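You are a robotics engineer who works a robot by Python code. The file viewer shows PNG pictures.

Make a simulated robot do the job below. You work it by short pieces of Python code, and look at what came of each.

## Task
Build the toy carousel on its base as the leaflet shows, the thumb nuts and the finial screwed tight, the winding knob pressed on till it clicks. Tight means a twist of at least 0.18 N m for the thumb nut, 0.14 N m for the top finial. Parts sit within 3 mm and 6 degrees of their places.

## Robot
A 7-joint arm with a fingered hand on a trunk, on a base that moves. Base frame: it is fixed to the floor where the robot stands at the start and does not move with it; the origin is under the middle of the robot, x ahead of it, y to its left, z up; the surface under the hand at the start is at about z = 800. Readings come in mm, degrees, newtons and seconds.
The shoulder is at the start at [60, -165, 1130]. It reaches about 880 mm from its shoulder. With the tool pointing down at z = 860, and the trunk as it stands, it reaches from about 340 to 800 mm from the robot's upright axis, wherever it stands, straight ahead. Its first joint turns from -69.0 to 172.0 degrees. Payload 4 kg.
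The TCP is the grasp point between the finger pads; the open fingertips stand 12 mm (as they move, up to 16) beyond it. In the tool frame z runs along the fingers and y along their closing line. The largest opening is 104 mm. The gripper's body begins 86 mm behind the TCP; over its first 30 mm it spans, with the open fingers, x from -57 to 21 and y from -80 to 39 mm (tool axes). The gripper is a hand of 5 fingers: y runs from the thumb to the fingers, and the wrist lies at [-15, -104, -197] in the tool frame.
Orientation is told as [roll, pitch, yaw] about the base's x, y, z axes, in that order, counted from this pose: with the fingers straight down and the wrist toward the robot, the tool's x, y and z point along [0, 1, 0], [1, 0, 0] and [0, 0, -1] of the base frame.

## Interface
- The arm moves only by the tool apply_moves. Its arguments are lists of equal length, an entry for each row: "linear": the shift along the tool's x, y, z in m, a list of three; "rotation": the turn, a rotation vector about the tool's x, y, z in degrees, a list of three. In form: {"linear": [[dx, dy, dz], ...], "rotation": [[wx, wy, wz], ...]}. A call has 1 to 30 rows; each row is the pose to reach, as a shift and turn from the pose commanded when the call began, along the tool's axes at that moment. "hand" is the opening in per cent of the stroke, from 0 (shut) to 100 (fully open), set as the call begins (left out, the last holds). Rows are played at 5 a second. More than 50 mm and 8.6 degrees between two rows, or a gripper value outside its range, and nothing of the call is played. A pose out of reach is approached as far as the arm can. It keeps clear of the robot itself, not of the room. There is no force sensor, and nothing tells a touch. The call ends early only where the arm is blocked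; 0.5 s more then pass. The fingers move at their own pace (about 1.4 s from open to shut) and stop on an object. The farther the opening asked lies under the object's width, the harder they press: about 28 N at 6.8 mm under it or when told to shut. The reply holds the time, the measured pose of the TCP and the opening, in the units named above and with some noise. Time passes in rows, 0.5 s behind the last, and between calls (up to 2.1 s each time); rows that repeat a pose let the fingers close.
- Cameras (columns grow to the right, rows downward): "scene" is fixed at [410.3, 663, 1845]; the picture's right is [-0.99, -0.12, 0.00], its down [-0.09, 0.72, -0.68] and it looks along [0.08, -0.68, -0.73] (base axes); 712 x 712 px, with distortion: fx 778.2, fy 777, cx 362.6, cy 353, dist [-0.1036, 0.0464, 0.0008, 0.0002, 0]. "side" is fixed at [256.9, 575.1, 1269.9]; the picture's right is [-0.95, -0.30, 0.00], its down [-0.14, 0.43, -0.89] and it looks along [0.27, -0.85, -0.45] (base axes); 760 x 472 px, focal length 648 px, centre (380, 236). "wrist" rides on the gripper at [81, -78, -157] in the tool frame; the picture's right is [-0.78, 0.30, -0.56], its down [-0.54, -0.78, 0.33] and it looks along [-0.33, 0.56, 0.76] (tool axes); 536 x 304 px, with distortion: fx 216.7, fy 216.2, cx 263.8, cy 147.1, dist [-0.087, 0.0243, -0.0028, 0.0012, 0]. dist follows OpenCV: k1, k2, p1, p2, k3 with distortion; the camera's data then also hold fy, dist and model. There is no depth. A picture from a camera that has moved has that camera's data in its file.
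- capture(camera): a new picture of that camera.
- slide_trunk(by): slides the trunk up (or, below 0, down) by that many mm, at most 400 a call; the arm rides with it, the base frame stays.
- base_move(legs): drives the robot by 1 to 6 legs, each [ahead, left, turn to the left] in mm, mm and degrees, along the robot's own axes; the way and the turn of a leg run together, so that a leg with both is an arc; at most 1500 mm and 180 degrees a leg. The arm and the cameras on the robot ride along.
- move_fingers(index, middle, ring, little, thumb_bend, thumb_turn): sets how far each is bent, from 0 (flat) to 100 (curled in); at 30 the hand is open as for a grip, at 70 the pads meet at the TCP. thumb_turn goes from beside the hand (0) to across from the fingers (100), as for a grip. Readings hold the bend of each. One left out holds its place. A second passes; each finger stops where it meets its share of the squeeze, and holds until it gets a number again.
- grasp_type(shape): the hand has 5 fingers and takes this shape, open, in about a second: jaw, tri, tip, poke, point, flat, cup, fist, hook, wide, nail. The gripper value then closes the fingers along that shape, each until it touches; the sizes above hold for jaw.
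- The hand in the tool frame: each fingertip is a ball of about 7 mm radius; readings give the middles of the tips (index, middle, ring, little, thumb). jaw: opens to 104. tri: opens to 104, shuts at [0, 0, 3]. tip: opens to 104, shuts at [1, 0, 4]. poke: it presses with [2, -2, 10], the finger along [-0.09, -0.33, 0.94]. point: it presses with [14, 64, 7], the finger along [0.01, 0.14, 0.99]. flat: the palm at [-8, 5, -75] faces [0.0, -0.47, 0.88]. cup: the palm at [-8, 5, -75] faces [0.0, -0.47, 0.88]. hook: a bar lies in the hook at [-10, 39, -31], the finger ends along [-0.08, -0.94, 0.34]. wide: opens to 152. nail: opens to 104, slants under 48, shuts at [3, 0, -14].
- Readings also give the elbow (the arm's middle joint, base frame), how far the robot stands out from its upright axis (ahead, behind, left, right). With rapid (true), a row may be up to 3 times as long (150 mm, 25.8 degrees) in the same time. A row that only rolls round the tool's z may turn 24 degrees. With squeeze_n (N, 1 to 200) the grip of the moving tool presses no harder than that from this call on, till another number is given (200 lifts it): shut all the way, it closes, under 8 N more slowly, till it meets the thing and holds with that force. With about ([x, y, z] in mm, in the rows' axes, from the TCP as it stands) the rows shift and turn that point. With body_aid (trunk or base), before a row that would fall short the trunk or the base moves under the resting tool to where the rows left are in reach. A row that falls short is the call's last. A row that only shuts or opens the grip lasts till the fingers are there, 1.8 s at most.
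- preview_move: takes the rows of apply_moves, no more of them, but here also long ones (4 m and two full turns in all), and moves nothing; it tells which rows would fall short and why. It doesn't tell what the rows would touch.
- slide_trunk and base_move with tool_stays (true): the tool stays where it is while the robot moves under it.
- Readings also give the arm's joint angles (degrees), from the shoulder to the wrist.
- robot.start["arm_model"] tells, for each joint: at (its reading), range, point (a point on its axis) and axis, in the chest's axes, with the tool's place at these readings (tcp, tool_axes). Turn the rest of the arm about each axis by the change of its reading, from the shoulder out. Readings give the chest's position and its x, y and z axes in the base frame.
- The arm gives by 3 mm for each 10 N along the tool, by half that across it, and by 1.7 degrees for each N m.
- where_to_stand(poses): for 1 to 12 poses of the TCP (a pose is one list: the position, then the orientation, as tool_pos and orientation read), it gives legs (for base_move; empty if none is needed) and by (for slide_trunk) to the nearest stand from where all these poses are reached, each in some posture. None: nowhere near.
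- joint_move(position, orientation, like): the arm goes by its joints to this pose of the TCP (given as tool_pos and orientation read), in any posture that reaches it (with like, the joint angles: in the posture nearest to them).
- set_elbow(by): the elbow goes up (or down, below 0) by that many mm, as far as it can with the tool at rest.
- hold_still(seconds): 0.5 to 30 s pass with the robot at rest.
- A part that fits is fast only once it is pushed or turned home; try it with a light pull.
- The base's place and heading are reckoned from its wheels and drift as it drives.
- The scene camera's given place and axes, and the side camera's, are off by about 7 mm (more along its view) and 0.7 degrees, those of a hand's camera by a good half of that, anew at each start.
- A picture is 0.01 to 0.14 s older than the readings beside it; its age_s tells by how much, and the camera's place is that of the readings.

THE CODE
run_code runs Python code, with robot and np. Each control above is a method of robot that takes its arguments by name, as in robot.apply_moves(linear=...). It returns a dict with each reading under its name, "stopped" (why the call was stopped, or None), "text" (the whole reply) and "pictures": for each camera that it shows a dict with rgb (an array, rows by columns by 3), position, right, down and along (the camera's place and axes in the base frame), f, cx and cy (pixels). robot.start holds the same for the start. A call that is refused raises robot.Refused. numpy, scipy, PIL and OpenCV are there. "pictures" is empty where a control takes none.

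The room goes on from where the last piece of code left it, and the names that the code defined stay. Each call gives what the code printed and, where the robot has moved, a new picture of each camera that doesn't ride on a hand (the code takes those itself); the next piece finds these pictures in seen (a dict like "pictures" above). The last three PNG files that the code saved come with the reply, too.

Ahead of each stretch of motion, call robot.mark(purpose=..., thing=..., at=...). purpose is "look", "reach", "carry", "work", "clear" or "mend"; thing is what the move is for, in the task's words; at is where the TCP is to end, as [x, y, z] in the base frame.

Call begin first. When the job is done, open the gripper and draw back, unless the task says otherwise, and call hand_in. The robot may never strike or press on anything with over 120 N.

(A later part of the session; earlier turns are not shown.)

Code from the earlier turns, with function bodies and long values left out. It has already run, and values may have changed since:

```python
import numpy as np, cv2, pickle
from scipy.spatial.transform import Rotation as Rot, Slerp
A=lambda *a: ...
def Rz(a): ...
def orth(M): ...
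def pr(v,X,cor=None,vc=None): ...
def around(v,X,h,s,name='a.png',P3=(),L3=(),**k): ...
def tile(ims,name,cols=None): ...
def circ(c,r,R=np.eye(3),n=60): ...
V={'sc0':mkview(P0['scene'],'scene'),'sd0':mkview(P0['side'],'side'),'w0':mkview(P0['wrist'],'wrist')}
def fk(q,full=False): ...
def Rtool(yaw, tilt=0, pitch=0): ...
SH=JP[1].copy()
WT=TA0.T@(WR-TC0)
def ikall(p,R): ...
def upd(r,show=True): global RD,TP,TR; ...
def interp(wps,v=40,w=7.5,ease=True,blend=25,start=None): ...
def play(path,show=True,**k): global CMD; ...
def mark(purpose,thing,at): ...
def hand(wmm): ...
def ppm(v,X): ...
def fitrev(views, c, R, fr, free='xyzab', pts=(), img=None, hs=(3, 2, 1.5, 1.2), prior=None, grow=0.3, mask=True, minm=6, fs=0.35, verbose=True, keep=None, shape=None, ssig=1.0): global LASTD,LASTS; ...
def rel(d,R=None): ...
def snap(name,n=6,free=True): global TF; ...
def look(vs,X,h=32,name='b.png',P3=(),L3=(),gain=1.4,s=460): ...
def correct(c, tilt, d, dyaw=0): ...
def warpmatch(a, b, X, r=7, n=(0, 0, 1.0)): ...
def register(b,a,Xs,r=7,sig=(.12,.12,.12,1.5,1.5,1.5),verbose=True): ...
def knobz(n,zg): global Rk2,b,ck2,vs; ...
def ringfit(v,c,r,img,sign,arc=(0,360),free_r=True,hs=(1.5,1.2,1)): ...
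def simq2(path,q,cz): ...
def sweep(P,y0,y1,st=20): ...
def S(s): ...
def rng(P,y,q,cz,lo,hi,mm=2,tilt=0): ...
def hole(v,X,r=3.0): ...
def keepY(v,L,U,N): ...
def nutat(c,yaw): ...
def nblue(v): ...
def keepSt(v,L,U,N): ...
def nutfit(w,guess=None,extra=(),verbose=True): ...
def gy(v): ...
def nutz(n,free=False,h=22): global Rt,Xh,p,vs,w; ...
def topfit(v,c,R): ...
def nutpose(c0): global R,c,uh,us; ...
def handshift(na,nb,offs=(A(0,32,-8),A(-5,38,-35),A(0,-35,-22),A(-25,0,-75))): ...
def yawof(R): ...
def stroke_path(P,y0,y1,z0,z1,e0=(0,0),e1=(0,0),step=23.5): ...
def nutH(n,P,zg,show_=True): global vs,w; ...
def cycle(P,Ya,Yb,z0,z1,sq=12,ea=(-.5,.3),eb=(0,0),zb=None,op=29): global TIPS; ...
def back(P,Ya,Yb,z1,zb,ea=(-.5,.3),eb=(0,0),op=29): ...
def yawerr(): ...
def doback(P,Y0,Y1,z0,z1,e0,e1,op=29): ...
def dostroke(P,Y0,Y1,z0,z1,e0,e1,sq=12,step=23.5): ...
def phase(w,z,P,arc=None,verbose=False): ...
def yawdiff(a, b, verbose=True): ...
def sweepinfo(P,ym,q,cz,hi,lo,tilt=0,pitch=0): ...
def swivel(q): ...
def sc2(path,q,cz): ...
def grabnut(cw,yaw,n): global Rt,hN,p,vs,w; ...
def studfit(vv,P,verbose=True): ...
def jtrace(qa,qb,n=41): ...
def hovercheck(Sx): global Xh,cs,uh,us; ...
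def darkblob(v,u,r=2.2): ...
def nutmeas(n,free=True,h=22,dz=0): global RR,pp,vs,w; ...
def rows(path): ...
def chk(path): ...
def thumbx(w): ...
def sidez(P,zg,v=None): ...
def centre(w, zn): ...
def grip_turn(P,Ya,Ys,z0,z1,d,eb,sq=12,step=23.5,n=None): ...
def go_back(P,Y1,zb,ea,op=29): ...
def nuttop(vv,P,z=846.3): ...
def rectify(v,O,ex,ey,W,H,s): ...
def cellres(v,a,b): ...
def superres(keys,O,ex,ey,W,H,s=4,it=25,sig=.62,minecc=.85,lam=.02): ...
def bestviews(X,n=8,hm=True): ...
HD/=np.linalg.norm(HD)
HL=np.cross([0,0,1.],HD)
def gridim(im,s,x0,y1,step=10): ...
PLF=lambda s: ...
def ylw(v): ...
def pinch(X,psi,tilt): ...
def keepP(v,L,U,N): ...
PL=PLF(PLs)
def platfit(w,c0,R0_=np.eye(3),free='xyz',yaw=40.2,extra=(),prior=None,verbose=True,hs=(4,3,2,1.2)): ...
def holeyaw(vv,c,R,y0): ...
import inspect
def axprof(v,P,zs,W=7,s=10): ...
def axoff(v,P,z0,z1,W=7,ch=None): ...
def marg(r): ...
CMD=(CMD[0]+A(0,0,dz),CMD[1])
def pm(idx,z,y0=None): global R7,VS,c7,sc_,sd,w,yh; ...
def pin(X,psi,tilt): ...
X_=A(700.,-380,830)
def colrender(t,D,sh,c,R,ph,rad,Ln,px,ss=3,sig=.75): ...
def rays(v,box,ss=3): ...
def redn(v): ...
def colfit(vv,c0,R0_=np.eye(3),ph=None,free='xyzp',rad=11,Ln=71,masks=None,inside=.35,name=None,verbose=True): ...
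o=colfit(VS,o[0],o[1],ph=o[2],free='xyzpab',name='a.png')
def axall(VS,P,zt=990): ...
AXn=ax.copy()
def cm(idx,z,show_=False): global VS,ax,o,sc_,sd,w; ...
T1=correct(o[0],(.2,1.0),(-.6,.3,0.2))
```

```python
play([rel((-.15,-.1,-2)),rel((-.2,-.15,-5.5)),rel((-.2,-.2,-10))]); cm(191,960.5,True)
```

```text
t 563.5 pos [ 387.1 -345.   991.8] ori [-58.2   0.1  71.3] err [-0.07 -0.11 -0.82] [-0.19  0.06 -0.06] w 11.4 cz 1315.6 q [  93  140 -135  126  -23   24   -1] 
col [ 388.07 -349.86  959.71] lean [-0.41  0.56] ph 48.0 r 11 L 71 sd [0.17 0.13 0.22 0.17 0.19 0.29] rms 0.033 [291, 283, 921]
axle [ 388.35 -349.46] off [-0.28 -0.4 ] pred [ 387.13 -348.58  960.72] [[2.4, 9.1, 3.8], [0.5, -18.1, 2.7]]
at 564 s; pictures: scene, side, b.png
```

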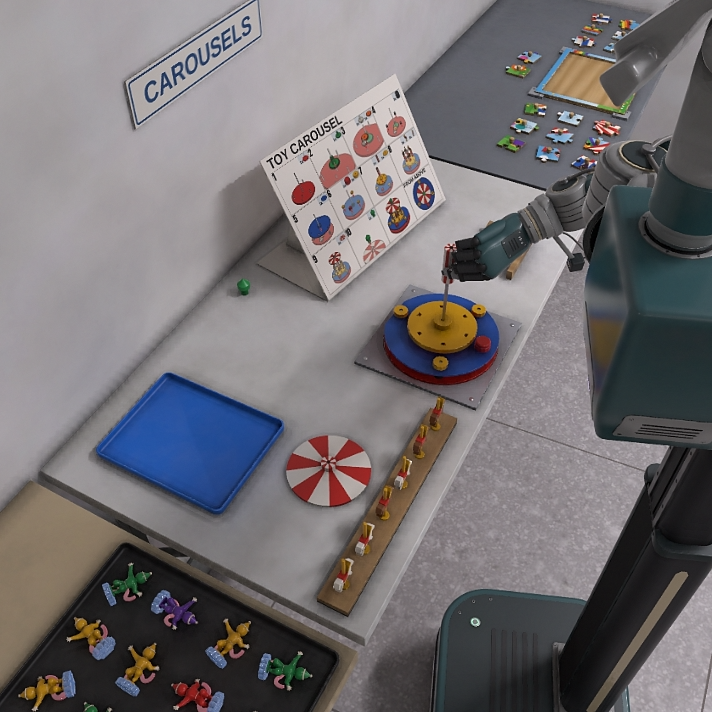

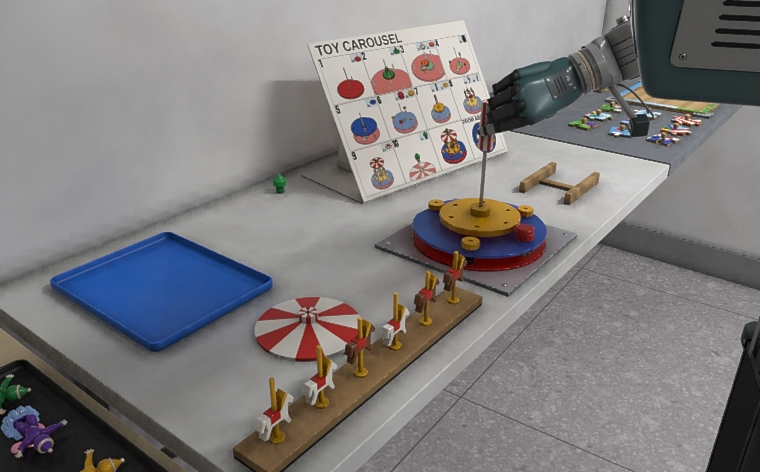

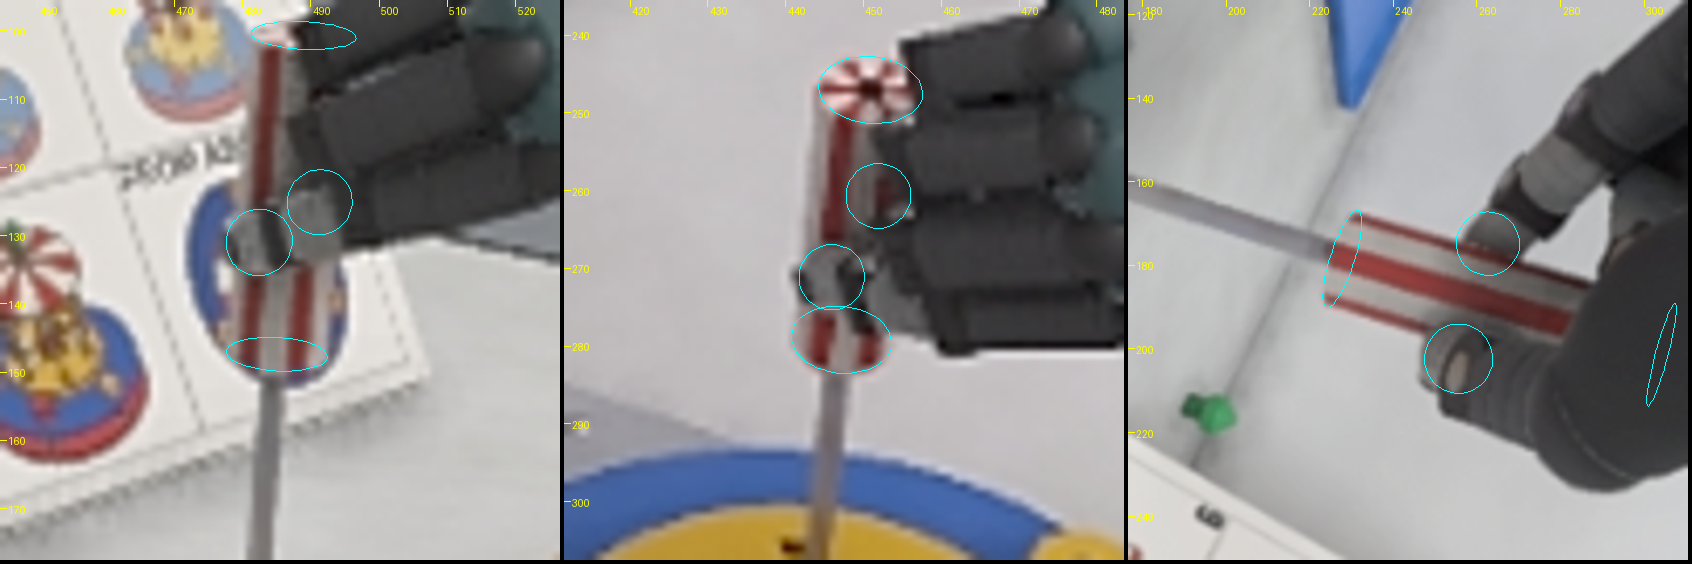

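```python
cz0=RD['chest position'][2]
r=robot.slide_trunk(by=-96.3); print(r['stopped'],r['chest position'][2]-cz0)
CMD=(CMD[0]+A(0,0,-96.3),CMD[1]); upd(r)
VS=snap(192); sd,sc_,w=VS
o=colfit(VS,A(*AXn,863.4),np.eye(3),ph=o[2],free='xyzpab')
print(np.round(w['tips'][[0,4]],1).tolist())
look(VS,A(*AXn,895),h=70,s=560,L3=[circ(o[0],11,o[1]),circ(o[0]+71*o[1][:,2],11,o[1]),circ(A(*AXn,862.7),16)])
```

```text
None -97.89999999999986
t 565.3 pos [ 387.9 -344.9  896.1] ori [-58.2   0.1  71.4] err [ 0.73 -0.01 -0.22] [-0.19  0.06  0.04] w 7.5 cz 1217.7 q [  93  140 -135  126  -23   24    0] 
col [ 388.68 -348.91  863.94] lean [-0.28 -0.67] ph 48.0 r 11 L 71 sd [0.21 0.15 0.3  0.2  0.24 0.32] rms 0.032 [209, 151, 745]
[[0.7, 7.1, 4.2], [0.9, -15.9, 2.8]]
at 565 s; pictures: scene, side, b.png
```

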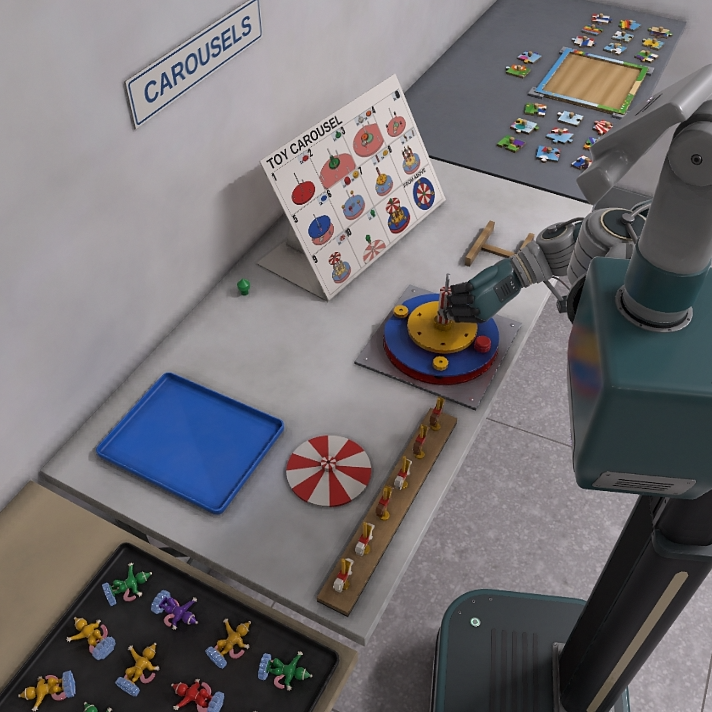

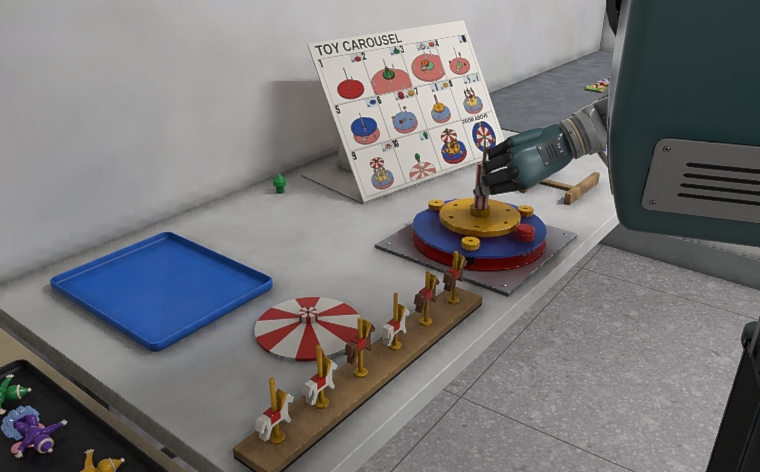

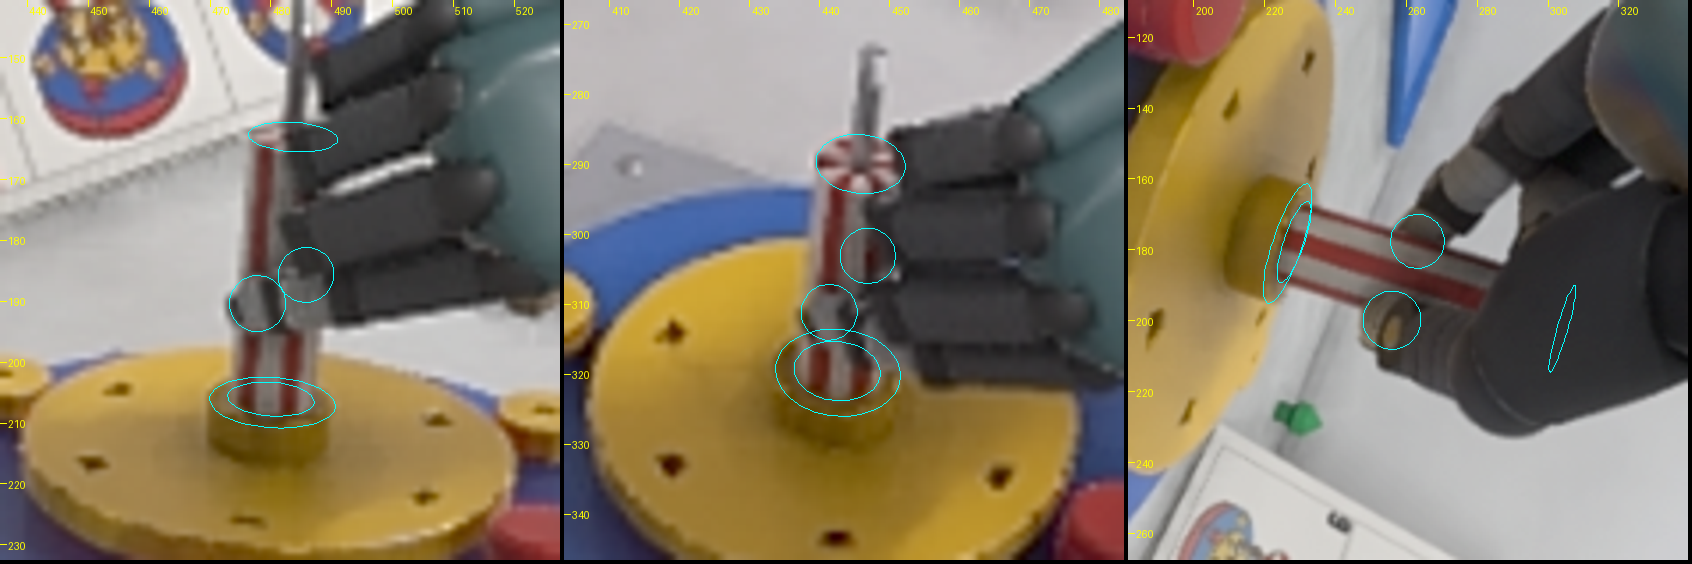

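```python
print(HD,HL); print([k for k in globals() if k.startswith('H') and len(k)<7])
HS=A([[496.6,155.9],[474.7,95.8],[452.5,35.2],[430.1,-23.5],[407.9,-83.7],[385.6,-144.4]])
for i in (5,4,3,0): print(i+1,bestviews(A(*HS[i],860),8))
```

```text
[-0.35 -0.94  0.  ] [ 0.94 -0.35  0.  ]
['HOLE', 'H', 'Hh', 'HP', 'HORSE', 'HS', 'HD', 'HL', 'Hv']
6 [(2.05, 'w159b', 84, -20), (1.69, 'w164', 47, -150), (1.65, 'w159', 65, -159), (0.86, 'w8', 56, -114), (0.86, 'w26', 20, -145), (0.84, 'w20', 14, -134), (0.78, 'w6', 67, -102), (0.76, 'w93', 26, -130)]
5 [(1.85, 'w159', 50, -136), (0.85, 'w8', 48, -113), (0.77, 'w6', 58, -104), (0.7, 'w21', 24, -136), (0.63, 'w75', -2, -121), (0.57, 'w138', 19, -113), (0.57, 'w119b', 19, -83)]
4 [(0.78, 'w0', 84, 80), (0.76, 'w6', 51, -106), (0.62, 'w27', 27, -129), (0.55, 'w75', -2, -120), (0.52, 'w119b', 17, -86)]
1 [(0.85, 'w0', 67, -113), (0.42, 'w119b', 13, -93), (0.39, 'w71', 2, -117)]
at 565 s; pictures: none, as the robot has not moved
```

```python
def hside(v,i,W=60,s=6,z0=895,z1=800,P=None,Hd=None):
    P=A(*HS[i],0) if P is None else A(P[0],P[1],0); Hd=HD if Hd is None else Hd
    im,ok=rectify(v,P-Hd*W/2+A(0,0,z0),Hd,A(0,0,-1),W,z0-z1,s); return gridim(im,s,-W/2,z0)
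ims=[hside(V[k],i) for k,i in (('w164',5),('w159',4),('w26',5),('w20',5),('w27',3))]
tile(ims,'a.png')
ims=[]
for k,i in (('w164',5),('w159',4),('w159b',5),('w159',5)):
    v=V[k]; X=A(*HS[i],850); hh=int(45*ppm(v,X))+1; ims.append(around(v,X,hh,460/(2*hh),ret=True,gain=1.3))
tile(ims,'b.png')
```

```text
at 565 s; pictures: a.png, b.png
```

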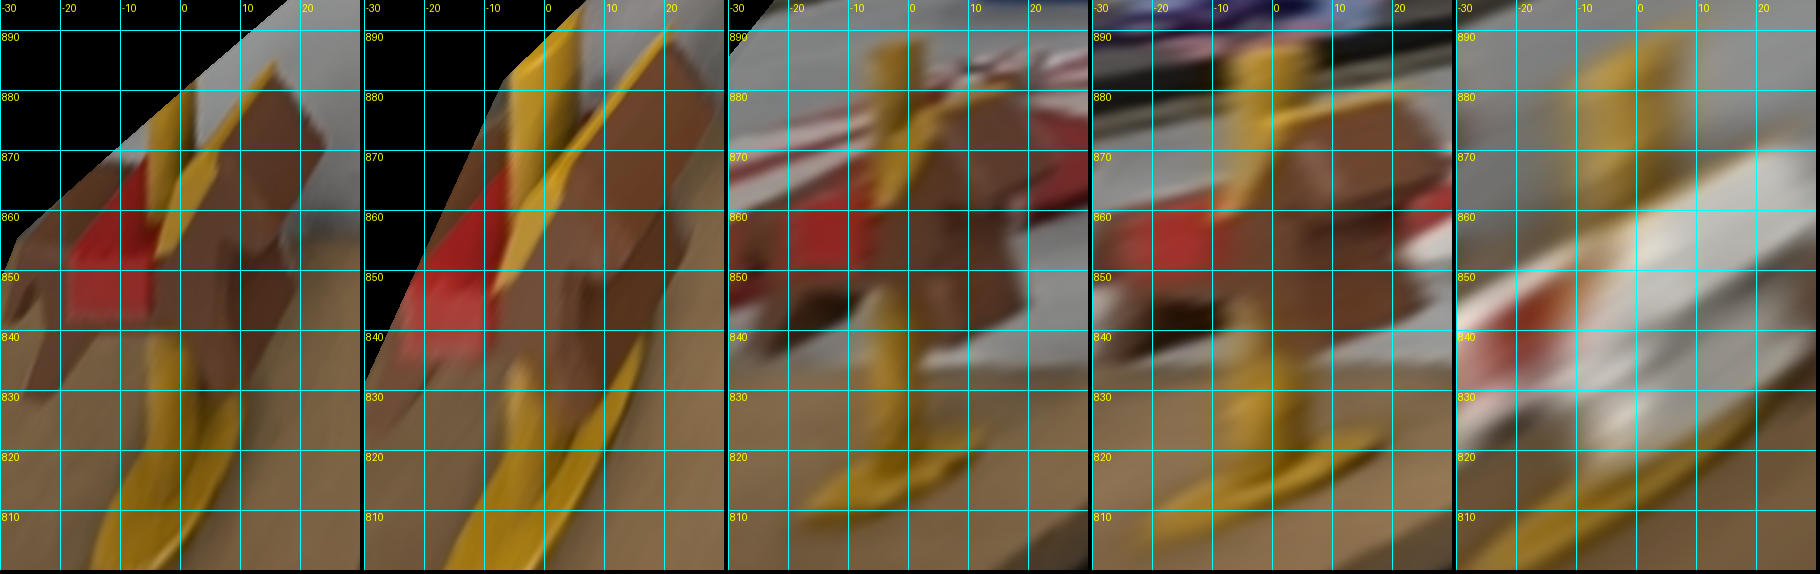

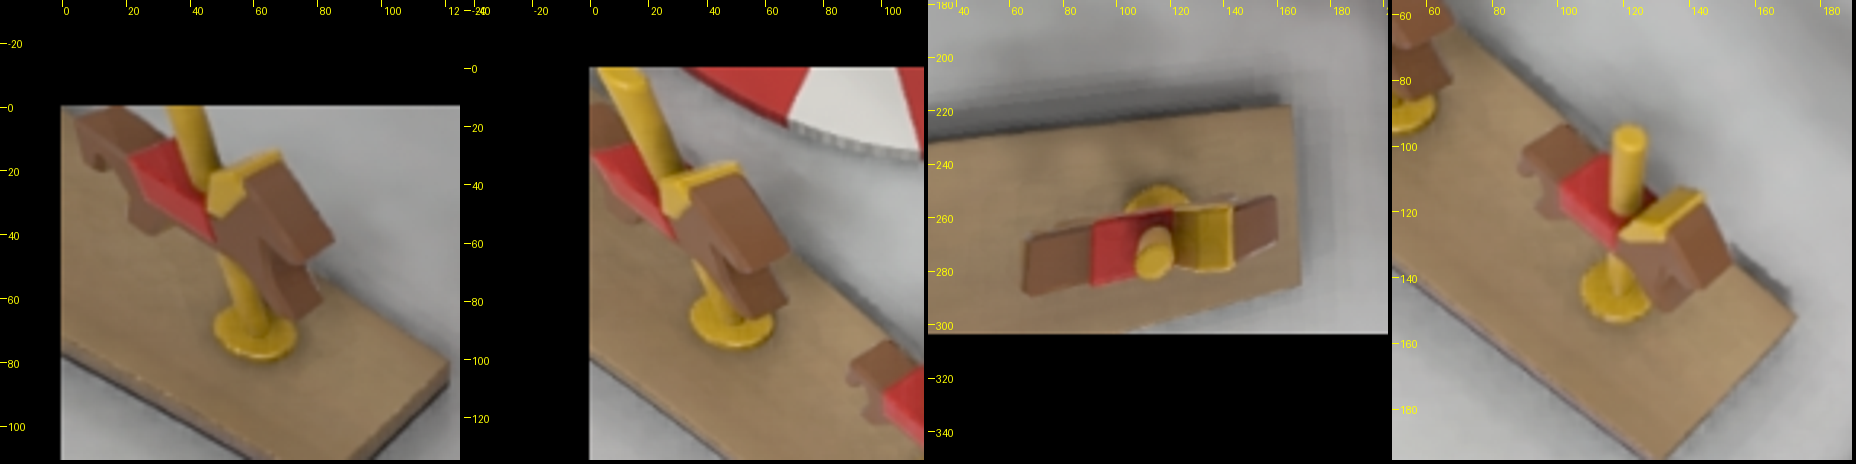

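```python
Ti3,Tt3=A(.5,8,4.3),A(.5,-10,3.2)
def ppin(X,psi,tilt=-55):
    R=Rtool(psi,tilt); return (A(X)-R@A(.5,-.5,3.7),R)
print(np.round(ppin(A(0,0,0),0)[1],2), np.round(pin(A(0,0,0),0,-55)[1],2))
back=lambda psi:A(np.cos(np.radians(psi+90)),np.sin(np.radians(psi+90)),0)
q0=A(RD['joint angles']); cz=RD['chest position'][2]; print(RD['stands out'],RD['elbow'])
def route(i,psi):
    G=ppin(A(*HS[i],881),psi)
    return [(CMD[0]+45*back(71)+A(0,0,10),CMD[1]),ppin(A(350,-250,965),55),ppin(A(*HS[i],945)+25*back(psi),psi),G]
for i,psi in ((2,0),(0,0),(5,0),(2,70)):
    p=interp(route(i,psi),v=35,w=7); r=robot.preview_move(**rows(p)); print(i+1,psi,len(p),r['text'][:300].replace('\n',' | '),list(r.keys()))
    rr=simq2(p,q0,cz); print(marg(rr),np.round(rr[-1][2]))
```

```text
[[ 0.    1.    0.  ]
 [ 0.57  0.   -0.82]
 [-0.82  0.   -0.57]] [[-0.01  1.    0.02]
 [ 0.57  0.03 -0.82]
 [-0.82  0.01 -0.57]]
[275.0, 269.0, 240.0, 486.0] [-63.6, -351.6, 1192.8]
3 0 17 would fall short: row 4, 5, 6, 7, 8, 9, 10, 11, 12, 13, 14, 15, 16, 17 (row 4: joint 2, 4 at its end (1 is at the shoulder); short by 20.0 mm and 3.0 degrees; another posture of the arm reaches the last pose; with body_aid the robot looks for a place from which the rows are in reach) | fingertips at t ['stopped', 'text', 'would fall short', 'fingertips at the last pose, as now bent (base frame)', 'pictures']
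(array([31,  2,  3,  4, 58, 57, 30]), np.float64(356.47), array([ 135,  145, -144,  140, -106,   58,  142])) [   4. -331. 1014.]
1 0 21 would fall short: row 4, 5, 6, 7, 8, 9, 10, 11, 12, 13, 14, 15, 16, 17, 18, 19, 20, 21 (row 4: joint 2, 4 at its end (1 is at the shoulder); short by 18.0 mm and 3.0 degrees; the last pose is in reach with the trunk moved by -400.0 mm; with body_aid the robot looks for a place from which the rows ar ['stopped', 'text', 'would fall short', 'fingertips at the last pose, as now bent (base frame)', 'pictures']
(array([19,  0,  4,  4, 66, 44, 27]), np.float64(452.16), array([ 144,  147, -143,  140,  -98,   67,  142])) [  33. -321.  983.]
6 0 16 would fall short: row 4, 5, 6, 7, 8, 9, 10, 11, 12, 13, 14, 15, 16 (row 4: joint 2, 4 at its end (1 is at the shoulder); short by 15.0 mm and 2.0 degrees; another posture of the arm reaches the last pose; with body_aid the robot looks for a place from which the rows are in reach) | fingertips at the l ['stopped', 'text', 'would fall short', 'fingertips at the last pose, as now bent (base frame)', 'pictures']
(array([ 62,   2,   0,   5, 121,  88, 122]), np.float64(237.72), array([ 108,  145, -147,  139,   37,  -20,  -22])) [ -68. -332. 1119.]
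3 70 16 would fall short: row 4, 5, 6, 7, 8, 9, 10, 11, 12, 13, 14, 15, 16 (row 4: joint 2, 4 at its end (1 is at the shoulder); short by 22.0 mm and 4.0 degrees; another posture of the arm reaches the last pose; with body_aid the robot looks for a place from which the rows are in reach) | fingertips at the l ['stopped', 'text', 'would fall short', 'fingertips at the last pose, as now bent (base frame)', 'pictures']
(array([ 46,   2,   4,   4,  99,  63, 116]), np.float64(232.78), array([ 116,  145, -143,  140,  -65,   44,   54])) [ -51. -330. 1081.]
at 565 s; pictures: scene, side
```

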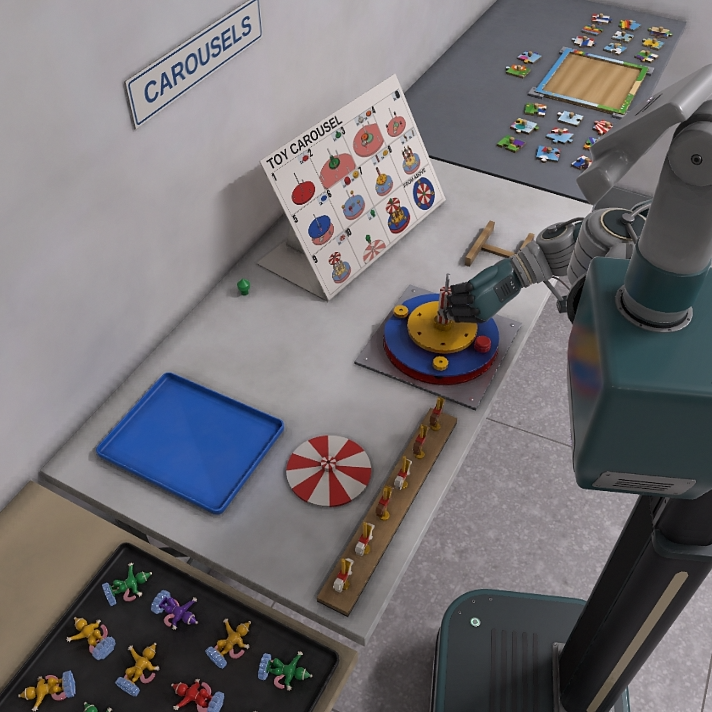

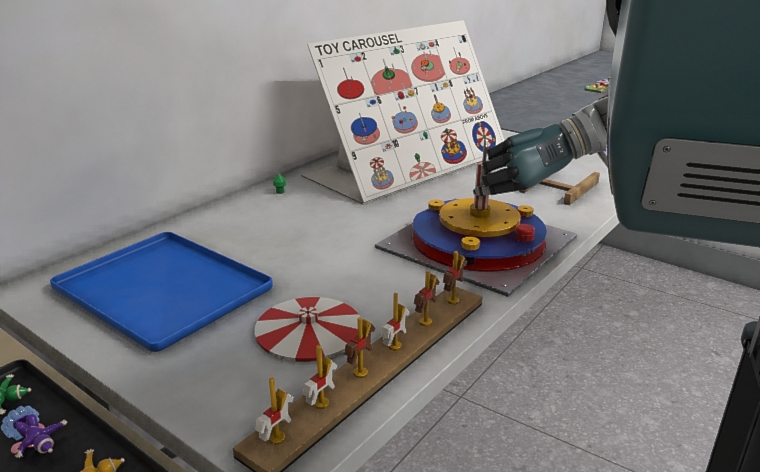

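```python
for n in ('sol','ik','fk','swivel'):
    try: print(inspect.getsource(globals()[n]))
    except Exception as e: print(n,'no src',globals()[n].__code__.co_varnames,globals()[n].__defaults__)
PC=A(388.7,-349.8)
def holeP(th,z): return A(PC[0]+48*np.cos(np.radians(th)),PC[1]+48*np.sin(np.radians(th)),z)
poses=[ppin(A(*HS[i],881),0) for i in (0,2,5)]+[ppin(A(*HS[0],945),0),ppin(holeP(214,917),54),ppin(holeP(214,945),54),ppin(holeP(260,917),100),ppin(A(330,-250,960),30)]
def ori(R): return Rot.from_matrix(R@Rtool(0).T).as_euler('xyz',degrees=True)
print(ori(CMD[1]),RD['orientation'])
r=robot.where_to_stand(poses=[list(map(float,np.r_[p_,ori(R_)])) for p_,R_ in poses]); print(r['text'])
```

```text
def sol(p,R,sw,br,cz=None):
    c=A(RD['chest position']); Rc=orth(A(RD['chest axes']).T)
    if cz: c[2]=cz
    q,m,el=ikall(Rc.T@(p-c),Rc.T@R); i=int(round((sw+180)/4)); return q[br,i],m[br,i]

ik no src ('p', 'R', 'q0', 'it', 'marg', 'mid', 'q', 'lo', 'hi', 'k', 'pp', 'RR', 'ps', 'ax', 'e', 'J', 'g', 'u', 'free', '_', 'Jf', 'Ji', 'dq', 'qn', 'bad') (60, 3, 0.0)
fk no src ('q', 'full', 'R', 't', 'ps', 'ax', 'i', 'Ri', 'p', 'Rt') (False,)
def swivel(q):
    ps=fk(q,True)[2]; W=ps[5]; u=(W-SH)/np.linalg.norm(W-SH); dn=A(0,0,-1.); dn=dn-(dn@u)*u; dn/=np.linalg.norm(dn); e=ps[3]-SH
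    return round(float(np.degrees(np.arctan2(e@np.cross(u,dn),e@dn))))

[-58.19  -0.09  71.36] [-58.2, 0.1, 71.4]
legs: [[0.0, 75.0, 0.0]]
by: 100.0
at 565 s; pictures: scene, side
```

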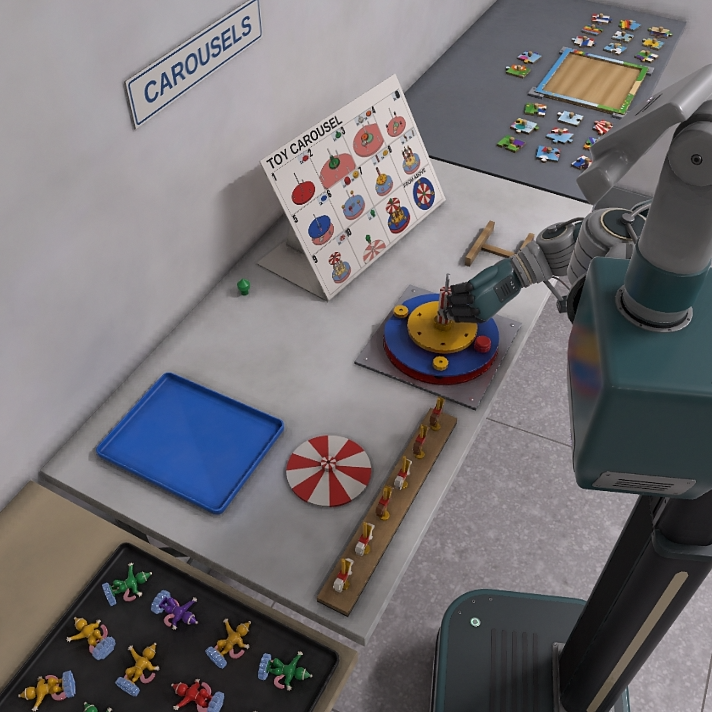

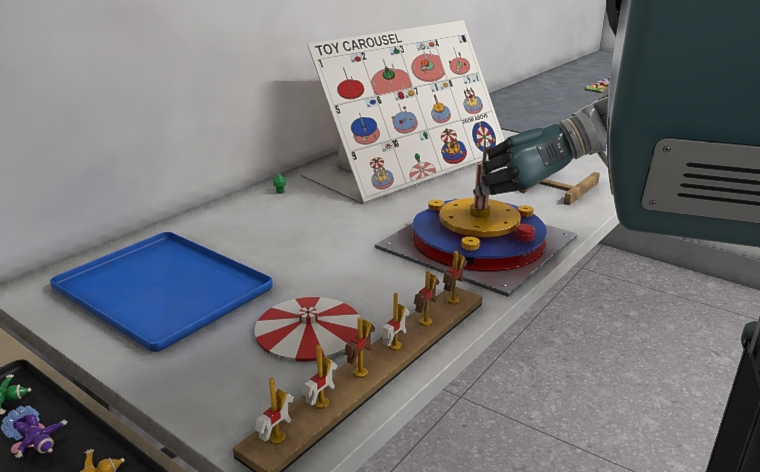

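```python
c=A(RD['chest position']); Rc=orth(A(RD['chest axes']).T); print(c,np.round(Rc,3),RD['robot x, y, heading'])
p_,R_=CMD; q,m,el=ikall(Rc.T@(p_-c),Rc.T@R_); print(q.shape,m.shape,el.shape)
i=np.unravel_index(np.nanargmin(np.abs(q-A(RD['joint angles'])).max(-1)),m.shape); print(i,q[i],m[i],el[i] if el.ndim==3 else el[i[1]],swivel(A(RD['joint angles'])))
import time; t0=time.time(); ikall(Rc.T@(p_-c),Rc.T@R_); print(time.time()-t0)
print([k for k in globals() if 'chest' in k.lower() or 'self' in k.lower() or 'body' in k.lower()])
for qq in ([7,44,-32,90,-28,-43,18],[66,52,-125,80,-20,-53,72],[-46,106,-49,117,-96,-65,93]):
    qq=A(qq,) if False else np.array(qq,float); p1,R1=fk(qq)[:2]; q,m,el=ikall(p1,R1); i=np.unravel_index(np.nanargmin(np.abs(q-qq).max(-1)),m.shape); print(i,swivel(qq))
```

```text
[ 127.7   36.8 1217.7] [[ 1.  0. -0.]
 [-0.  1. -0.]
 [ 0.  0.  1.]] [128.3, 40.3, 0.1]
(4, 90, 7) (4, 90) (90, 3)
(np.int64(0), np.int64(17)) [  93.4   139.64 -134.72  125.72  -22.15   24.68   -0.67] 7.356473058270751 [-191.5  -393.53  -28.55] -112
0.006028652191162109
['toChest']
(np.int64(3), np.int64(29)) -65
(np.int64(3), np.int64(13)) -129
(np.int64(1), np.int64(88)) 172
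at 565 s; pictures: none, as the robot has not moved
```

```python
SWs=np.arange(90)*4-180
def boxd(X):  # distance of points (chest frame) from chest box and pillar
    d=np.maximum(np.abs(X-A(0,0,-10))-A(115,120,125),0); b=np.linalg.norm(d,axis=-1)
    pil=np.hypot(X[...,0],X[...,1])-75; return np.minimum(b,np.where(X[...,2]<0,pil,999))
def stand_eval(poses,bx,by,hd,cz,br=3,swr=(-130,-20)):
    Rb=Rz(hd); c=A(bx,by,cz)+Rb@A(-.5,-3.5,0); out=[]
    for p_,R_ in poses:
        pl,Rl=Rb.T@(p_-c),Rb.T@R_; q,m,el=ikall(pl,Rl); wr=pl+Rl@WT; cam=pl+Rl@A(81,-78,-157)
        ts=np.linspace(0,1,6)[None,:,None]; F=el[:,None]*(1-ts)+wr*ts
        cl=np.minimum(boxd(F).min(1)-45,boxd(cam)-25); ua=boxd((el+SH)/2)-50
        Fw=F@Rb.T+c; ob=np.linalg.norm(np.maximum(np.abs(Fw-A(388,-350,900))-A(40,40,73),0),axis=-1).min(1)-55
        lo=Fw[...,2].min(1)-55-890
        s=np.minimum.reduce([np.nan_to_num(m[br],nan=-99),cl,ua+25,ob,lo+15,np.abs(np.nan_to_num(q[br,:,5]))+5]); s[(SWs<swr[0])|(SWs>swr[1])]=-99
        k=np.argmax(s); out.append((s[k],SWs[k],(s>8).sum()*4,q[br,k]))
    return out
def cyc(thp=214,d=-70):
    ps=thp-90+d; pp=-290.3+360+d
    return [ppin(A(*HS[0],872),pp),ppin(A(*HS[0],940),pp),ppin(A(*HS[2],881),pp),ppin(A(*HS[5],881),pp),ppin(A(*HS[5],950),pp),ppin(A(330,-250,960),(ps+pp)/2),ppin(holeP(thp,950),ps),ppin(holeP(thp,905),ps),ppin(holeP(thp+30,905),ps+22),ppin(holeP(thp+60,905),ps+45)]
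PP=cyc(); res=[]
for bx in (-120,-60,0,60):
  for by in (40,120,200,280):
    for cz_ in (1150,1220,1290):
        o_=stand_eval(PP,bx,by,0,cz_); res.append((round(min(x[0] for x in o_)),min(x[2] for x in o_),bx,by,cz_,[round(x[0]) for x in o_]))
res.sort(reverse=True)
for x in res[:10]: print(x)
```

```text
Traceback (most recent call last):
  File "code298", line 23, in <module>
    o_=stand_eval(PP,bx,by,0,cz_); res.append((round(min(x[0] for x in o_)),min(x[2] for x in o_),bx,by,cz_,[round(x[0]) for x in o_]))
  File "code298", line 8, in stand_eval
    pl,Rl=Rb.T@(p_-c),Rb.T@R_; q,m,el=ikall(pl,Rl); wr=pl+Rl@WT; cam=pl+Rl@A(81,-78,-157)
                               ^^^^^^
TypeError: cannot unpack non-iterable NoneType object
at 565 s; pictures: none, as the robot has not moved
```

```python
def stand_eval(poses,bx,by,hd,cz,br=3,swr=(-130,-20)):
    Rb=Rz(hd); c=A(bx,by,cz)+Rb@A(-.5,-3.5,0); out=[]
    for p_,R_ in poses:
        pl,Rl=Rb.T@(p_-c),Rb.T@R_; r_=ikall(pl,Rl)
        if r_ is None: out.append((-99,0,0,np.zeros(7))); continue
        q,m,el=r_; wr=pl+Rl@WT; cam=pl+Rl@A(81,-78,-157)
        ts=np.linspace(0,1,6)[None,:,None]; F=el[:,None]*(1-ts)+wr*ts
        cl=np.minimum(boxd(F).min(1)-45,boxd(cam)-25); ua=boxd((el+SH)/2)-50
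        Fw=F@Rb.T+c; ob=np.linalg.norm(np.maximum(np.abs(Fw-A(388,-350,900))-A(40,40,73),0),axis=-1).min(1)-55
        lo=Fw[...,2].min(1)-55-890
        s=np.minimum.reduce([np.nan_to_num(m[br],nan=-99),cl,ua+25,ob,lo+15,np.abs(np.nan_to_num(q[br,:,5]))+5]); s[(SWs<swr[0])|(SWs>swr[1])]=-99
        k=np.argmax(s); out.append((s[k],SWs[k],int((s>8).sum()*4),q[br,k]))
    return out
for br in (3,0,1,2):
  res=[]
  for bx in (-180,-120,-60,0,60):
    for by in (40,120,200,280):
      for cz_ in (1150,1220,1290):
        o_=stand_eval(PP,bx,by,0,cz_,br); res.append((round(min(x[0] for x in o_)),min(x[2] for x in o_),bx,by,cz_,[round(x[0]) for x in o_]))
  res.sort(reverse=True); print('branch',br)
  for x in res[:5]: print(x)
```

```text
branch 3
(9, 32, -120, 120, 1220, [11, 12, 17, 16, 14, 9, 36, 40, 42, 19])
(8, 28, -60, 120, 1290, [12, 11, 16, 31, 23, 8, 36, 42, 31, 11])
(8, 8, -120, 200, 1150, [20, 20, 17, 20, 18, 12, 42, 40, 38, 8])
(5, 0, -60, 200, 1220, [16, 17, 13, 22, 15, 9, 43, 42, 31, 5])
(4, 0, -60, 200, 1150, [17, 14, 13, 14, 10, 4, 33, 30, 38, 14])
branch 0
(-28, 0, -60, 200, 1150, [-28, -25, -14, 0, 10, 4, 30, 28, 45, -7])
(-32, 0, 60, 200, 1290, [-30, -32, -16, 3, -1, 8, 20, 10, 13, 0])
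(-32, 0, 0, 200, 1220, [-32, -27, -20, -7, 0, 3, 29, 30, 32, -6])
(-33, 0, -60, 200, 1220, [-33, -28, -20, -11, -1, 1, 26, 27, 45, -29])
(-33, 0, -120, 200, 1150, [-30, -28, -16, -2, 11, 2, 30, 24, 53, -33])
branch 1
(-28, 0, -60, 200, 1150, [-28, -25, -14, 0, 10, 4, 30, 28, 17, -12])
(-32, 0, 60, 200, 1290, [-30, -32, -16, 3, -1, 8, 14, 10, 12, -3])
(-32, 0, 0, 200, 1220, [-32, -27, -20, -7, 0, 3, 21, 18, 16, -6])
(-33, 0, -60, 200, 1220, [-33, -28, -20, -11, -1, 9, 24, 21, 7, -29])
(-33, 0, -120, 200, 1150, [-30, -28, -16, -2, 11, 12, 30, 23, 3, -33])
branch 2
(10, 8, -120, 200, 1150, [20, 20, 17, 10, 16, 10, 42, 40, 51, 23])
(9, 4, 0, 200, 1290, [13, 13, 11, 15, 9, 11, 45, 46, 41, 27])
(5, 0, 60, 200, 1290, [10, 11, 9, 16, 5, 8, 41, 42, 36, 29])
(5, 0, -60, 200, 1220, [16, 17, 13, 5, 6, 8, 43, 42, 45, 28])
(5, 0, -60, 120, 1290, [10, 11, 14, 14, 10, 5, 36, 42, 48, 47])
at 565 s; pictures: none, as the robot has not moved
```

```python
print(np.round(Rtool(0,8),2))
DL=60; TH=8
def cyc2(thp=228):
    ps=thp+90+DL-360; pp=-110.3+DL
    return [ppin(A(*HS[0],881),pp,TH),ppin(A(*HS[0],945),pp,TH),ppin(A(*HS[2],945),pp,TH),ppin(A(*HS[5],881),pp,TH),ppin(A(*HS[5],945),pp,TH),ppin(A(300,-280,945),(ps+pp)/2,TH),ppin(A(295,-400,940),ps,TH),ppin(holeP(thp,917),ps,TH),ppin(holeP(thp-30,917),ps-30,TH),ppin(holeP(thp-60,917),ps-60,TH)]
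PP=cyc2()
for br in (0,1,2,3):
  res=[]
  for bx in (0,60,128):
    for by in (-40,40,120):
      for cz_ in (1220,1290,1350,1410):
        o_=stand_eval(PP,bx,by,0,cz_,br,(-180,0)); res.append((round(min(x[0] for x in o_)),min(x[2] for x in o_),bx,by,cz_,[round(x[0]) for x in o_],[int(x[1]) for x in o_]))
  res.sort(reverse=True); print('branch',br)
  for x in res[:3]+[x for x in res if x[2:4]==(128,40)][:2]: print(x)
```

```text
[[ 0.    1.    0.  ]
 [ 0.99  0.    0.14]
 [ 0.14  0.   -0.99]]
branch 0
(-24, 0, 128, 120, 1410, [-24, -24, -8, 3, -1, 24, 47, 39, 37, 18], [-24, -20, -20, -88, -88, -180, -176, -164, -172, -172])
(-24, 0, 0, 120, 1220, [-24, -21, -7, 6, 1, 9, 32, 42, 21, 17], [-108, -104, -120, -144, -148, -168, -116, -112, -160, -124])
(-26, 0, 128, 120, 1350, [-24, -26, -10, -1, -8, 15, 38, 41, 35, 20], [-20, -20, -20, -88, -92, -180, -172, -172, -180, -180])
(-34, 0, 128, 40, 1410, [-34, -34, -18, 9, 8, 14, 41, 30, 31, 7], [-28, -28, -20, -40, -40, -180, -180, -164, -168, -160])
(-36, 0, 128, 40, 1350, [-34, -36, -20, 8, -2, 5, 33, 35, 22, 11], [-28, -28, -16, -40, -52, -180, -180, -172, -180, -176])
branch 1
(-24, 0, 128, 120, 1410, [-24, -24, -8, 10, 9, 17, 27, 26, 3, 15], [-24, -20, -20, -92, -96, -168, -172, -168, -88, -160])
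(-24, 0, 0, 120, 1220, [-24, -21, -7, 6, 1, 9, 31, 40, 31, 17], [-108, -104, -120, -144, -148, -152, -108, -104, -108, -156])
(-26, 0, 128, 120, 1350, [-24, -26, -10, 10, -1, 15, 27, 29, 11, 21], [-20, -20, -20, -96, -100, -164, -176, -168, -124, -152])
(-34, 0, 128, 40, 1410, [-34, -34, -18, 9, 9, 14, 21, 18, 15, 7], [-28, -28, -20, -40, -44, -180, -160, -152, -164, -160])
(-36, 0, 128, 40, 1350, [-34, -36, -20, 9, -2, 5, 21, 23, 22, 11], [-28, -28, -16, -44, -52, -180, -164, -156, -156, -168])
branch 2
(9, 4, 128, 40, 1410, [17, 15, 15, 19, 9, 13, 30, 35, 26, 11], [-84, -96, -100, 0, -36, -64, -48, -44, -44, -160])
(7, 0, 128, -40, 1410, [7, 7, 16, 22, 13, 7, 26, 31, 17, 8], [-64, -76, -100, 0, -12, -180, -48, -44, -48, -136])
(4, 0, 0, 120, 1290, [27, 26, 22, 4, 6, 14, 34, 35, 20, 16], [-108, -112, -112, -120, -112, -172, -56, -52, -12, -76])
(9, 4, 128, 40, 1410, [17, 15, 15, 19, 9, 13, 30, 35, 26, 11], [-84, -96, -100, 0, -36, -64, -48, -44, -44, -160])
(-2, 0, 128, 40, 1350, [14, 14, 16, 9, -2, 5, 26, 33, 22, 10], [-96, -100, -108, -32, -112, -64, -52, -48, -180, -172])
branch 3
(22, 104, 0, 120, 1410, [27, 23, 25, 33, 22, 29, 41, 49, 47, 38], [-88, -96, -4, -104, -112, -52, -56, -60, -40, -132])
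(19, 88, 0, 40, 1410, [19, 20, 20, 33, 22, 19, 40, 48, 38, 29], [-60, -84, -92, -40, -100, -136, -48, -48, -48, -128])
(15, 72, 60, 120, 1410, [22, 16, 24, 26, 15, 25, 36, 43, 41, 34], [-12, -88, 0, -108, -120, -52, -52, -52, -40, -44])
(9, 4, 128, 40, 1410, [14, 9, 11, 21, 9, 13, 30, 35, 28, 21], [-76, -84, 0, -72, -96, -64, -48, -44, -48, -160])
(-2, 0, 128, 40, 1350, [9, 6, 7, 9, -2, 5, 26, 33, 22, 11], [-84, -88, -128, -96, -108, -72, -52, -48, -56, -168])
at 565 s; pictures: none, as the robot has not moved
```

```python
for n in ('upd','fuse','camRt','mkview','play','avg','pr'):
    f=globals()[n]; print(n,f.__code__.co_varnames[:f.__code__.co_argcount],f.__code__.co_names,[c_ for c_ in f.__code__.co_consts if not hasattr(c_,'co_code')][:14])
for bx,by in ((0,40),(0,80),(-30,40),(-30,80),(30,80)):
    for cz_ in (1370,1400):
        o_=stand_eval(PP,bx,by,0,cz_,3,(-180,0)); print(bx,by,cz_,[round(x[0]) for x in o_],[x[2] for x in o_])
```

```text
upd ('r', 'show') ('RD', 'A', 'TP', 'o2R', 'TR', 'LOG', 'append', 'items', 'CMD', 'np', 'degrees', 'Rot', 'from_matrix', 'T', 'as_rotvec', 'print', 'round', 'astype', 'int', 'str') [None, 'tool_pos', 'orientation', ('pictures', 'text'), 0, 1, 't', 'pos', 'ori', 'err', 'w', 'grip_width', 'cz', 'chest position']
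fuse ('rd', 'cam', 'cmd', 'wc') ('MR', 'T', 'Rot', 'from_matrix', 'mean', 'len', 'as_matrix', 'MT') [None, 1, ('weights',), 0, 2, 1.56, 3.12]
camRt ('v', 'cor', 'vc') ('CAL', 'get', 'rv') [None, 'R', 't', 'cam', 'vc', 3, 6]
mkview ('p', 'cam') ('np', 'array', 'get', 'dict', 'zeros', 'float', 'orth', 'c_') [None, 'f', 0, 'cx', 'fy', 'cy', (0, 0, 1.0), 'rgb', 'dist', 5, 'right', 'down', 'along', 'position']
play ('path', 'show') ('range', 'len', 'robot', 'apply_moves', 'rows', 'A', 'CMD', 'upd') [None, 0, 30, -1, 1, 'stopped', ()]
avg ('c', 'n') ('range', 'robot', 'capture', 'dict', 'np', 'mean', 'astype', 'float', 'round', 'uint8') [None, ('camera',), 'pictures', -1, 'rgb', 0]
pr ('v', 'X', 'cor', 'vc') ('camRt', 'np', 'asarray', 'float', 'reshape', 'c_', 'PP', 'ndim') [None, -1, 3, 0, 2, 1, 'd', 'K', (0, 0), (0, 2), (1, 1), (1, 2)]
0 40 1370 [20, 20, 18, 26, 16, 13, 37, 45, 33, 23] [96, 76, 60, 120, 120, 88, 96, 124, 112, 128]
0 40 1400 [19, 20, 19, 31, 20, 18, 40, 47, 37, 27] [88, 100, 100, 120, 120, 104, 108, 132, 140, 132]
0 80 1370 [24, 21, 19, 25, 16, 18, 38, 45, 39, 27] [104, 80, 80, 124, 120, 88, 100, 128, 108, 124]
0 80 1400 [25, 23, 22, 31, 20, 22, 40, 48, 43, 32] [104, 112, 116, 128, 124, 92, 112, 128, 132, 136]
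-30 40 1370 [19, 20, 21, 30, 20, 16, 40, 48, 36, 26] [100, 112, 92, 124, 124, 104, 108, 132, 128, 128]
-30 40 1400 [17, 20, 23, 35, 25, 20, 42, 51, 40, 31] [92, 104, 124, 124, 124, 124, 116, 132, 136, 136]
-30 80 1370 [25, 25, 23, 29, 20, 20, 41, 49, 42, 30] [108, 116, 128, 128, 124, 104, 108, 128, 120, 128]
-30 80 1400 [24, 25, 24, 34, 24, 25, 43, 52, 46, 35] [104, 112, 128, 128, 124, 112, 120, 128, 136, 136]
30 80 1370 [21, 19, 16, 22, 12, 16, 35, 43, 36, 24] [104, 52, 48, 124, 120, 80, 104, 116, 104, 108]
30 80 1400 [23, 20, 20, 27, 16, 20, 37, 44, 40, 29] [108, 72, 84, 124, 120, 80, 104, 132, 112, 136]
at 565 s; pictures: none, as the robot has not moved
```

```python
import dis,types
CY=PP
ins=list(dis.get_instructions(pr)); k=[j for j,x in enumerate(ins) if x.argval=='PP'][0]
print([(x.opname,x.argrepr) for x in ins[k-2:k+3]])
def gl(co):
    s={x.argval for x in dis.get_instructions(co) if x.opname=='LOAD_GLOBAL'}
    for c_ in co.co_consts:
        if hasattr(c_,'co_code'): s|=gl(c_)
    return s
mine='c Rc p q m el i res o o2 o3 o_ H G up mid P L T ey bk back psi TC S0 SO W1 W2 W3 W4 y0 y1 ax CO COL HS DL TH PC SWs marg pin route ori rays redn cm pm src X_ ks bv dz cz cz0 q0 Gh Hv wr t0 poses PP d r R X k v u t D I im xs e zs ims hh dn cc T1 T2 tp mk cC RC dY rr ps qq p1 R1 bx by br ang sh fr vv z x y w sd n f cyc boxd holeP ppin hside axprof axoff axall yh c7 R7 c8 R8'.split()
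use={}
for n_,f_ in list(globals().items()):
    if isinstance(f_,types.FunctionType) and f_.__globals__ is globals():
        for g_ in gl(f_.__code__)&set(mine): use.setdefault(g_,[]).append(n_)
print(use)
```

```text
[('BINARY_SUBSCR', ''), ('BINARY_OP', '+'), ('LOAD_GLOBAL', 'PP'), ('BINARY_OP', '+'), ('LOAD_FAST', 'K')]
{'PP': ['pr', 'ray', 'f'], 'c': ['jpath', 'hover_spacer'], 'HS': ['fitS', 'hover_spacer', 'fitS2', 'fitS3', 'hside', 'route', 'cyc', 'cyc2'], 'R': ['hover_spacer'], 'W1': ['cost'], 'w': ['knobfit', 'nutz', 'nutpose', 'nutH', 'grabnut', 'hovercheck', 'nutmeas', 'pm', 'cm'], 'p': ['knobfit', 'nutz', 'grabnut', 'hovercheck'], 'L': ['knobz'], 'ims': ['grip_turn'], 'H': ['cellres'], 'ey': ['cellres'], 'yh': ['pm'], 'c7': ['pm'], 'R7': ['pm'], 'axprof': ['axoff', 'axall'], 'axoff': ['axall'], 'rays': ['colfit'], 'redn': ['colfit'], 'ax': ['cm'], 'axall': ['cm'], 'o': ['cm'], 'back': ['route'], 'ppin': ['route', 'cyc', 'cyc2'], 'PC': ['holeP'], 'SWs': ['stand_eval'], 'boxd': ['stand_eval'], 'holeP': ['cyc', 'cyc2'], 'DL': ['cyc2'], 'TH': ['cyc2']}
at 565 s; pictures: none, as the robot has not moved
```

```python
PP=-0.5
for v in VS:
    u=pr(v,X_); t,D,sh=rays(v,(int(u[0]),int(u[1]),int(u[0])+1,int(u[1])+1),1); assert np.abs(pr(v,t+500*D[0])-np.floor(u)).max()<.02
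Rt_=(CMD[0]+48*back(71.4)+A(0,0,14),CMD[1])
pth=interp([Rt_],v=22,w=5); chk(pth)
mark('clear','column',Rt_[0])
play([rel((0,0,-.6))],hand=hand(48))
play(pth)
VS=snap(193); sd,sc_,w=VS
o=colfit(VS,A(*AXn,863.4),np.eye(3),ph=o[2],free='xyzp')
c8,R8=fitrev(VS,A(*AXn,841.6),np.eye(3),PL,free='xyzab',img=ylw,mask=False,keep=keepP,hs=(3,2,1.2,1))[:2]; print(holeyaw(VS,c8,R8,34.5))
look(VS,A(*AXn,890),h=80,s=560)
```

```text
t 566.9 pos [ 387.3 -344.3  897.5] ori [-58.2   0.1  71.4] err [0.13 0.59 1.78] [-0.19  0.06  0.04] w 46.8 cz 1217.8 q [  93  140 -135  126  -23   24   -1] 
t 568.2 pos [ 341.6 -328.4  911.2] ori [-58.2   0.1  71.4] err [-0.08  1.18  0.88] [-0.19  0.06  0.04] w 47.2 cz 1215.4 q [  83  146 -133  131  -12   28  -14] 
col [ 388.31 -349.11  864.6 ] lean [0. 0.] ph 46.5 r 11 L 71 sd [0.09 0.09 0.27 0.13] rms 0.033 [631, 359, 1068]
fit c [ 389.08 -349.43  842.29] axis [-0.    0.15] g [-0.01  0.    0.28] sd [0.14 0.1  0.08 0.1  0.12] n [119, 139, 172] med [0.21, 0.08, 0.03] 
  holes [-0.7  0.1 -1.4 -0.9  0.1  0.5  0.7 -0.6 -0.8 -0.9  1.1 -0.2  1.6]
34.254496622834985
at 568 s; pictures: scene, side, b.png
```

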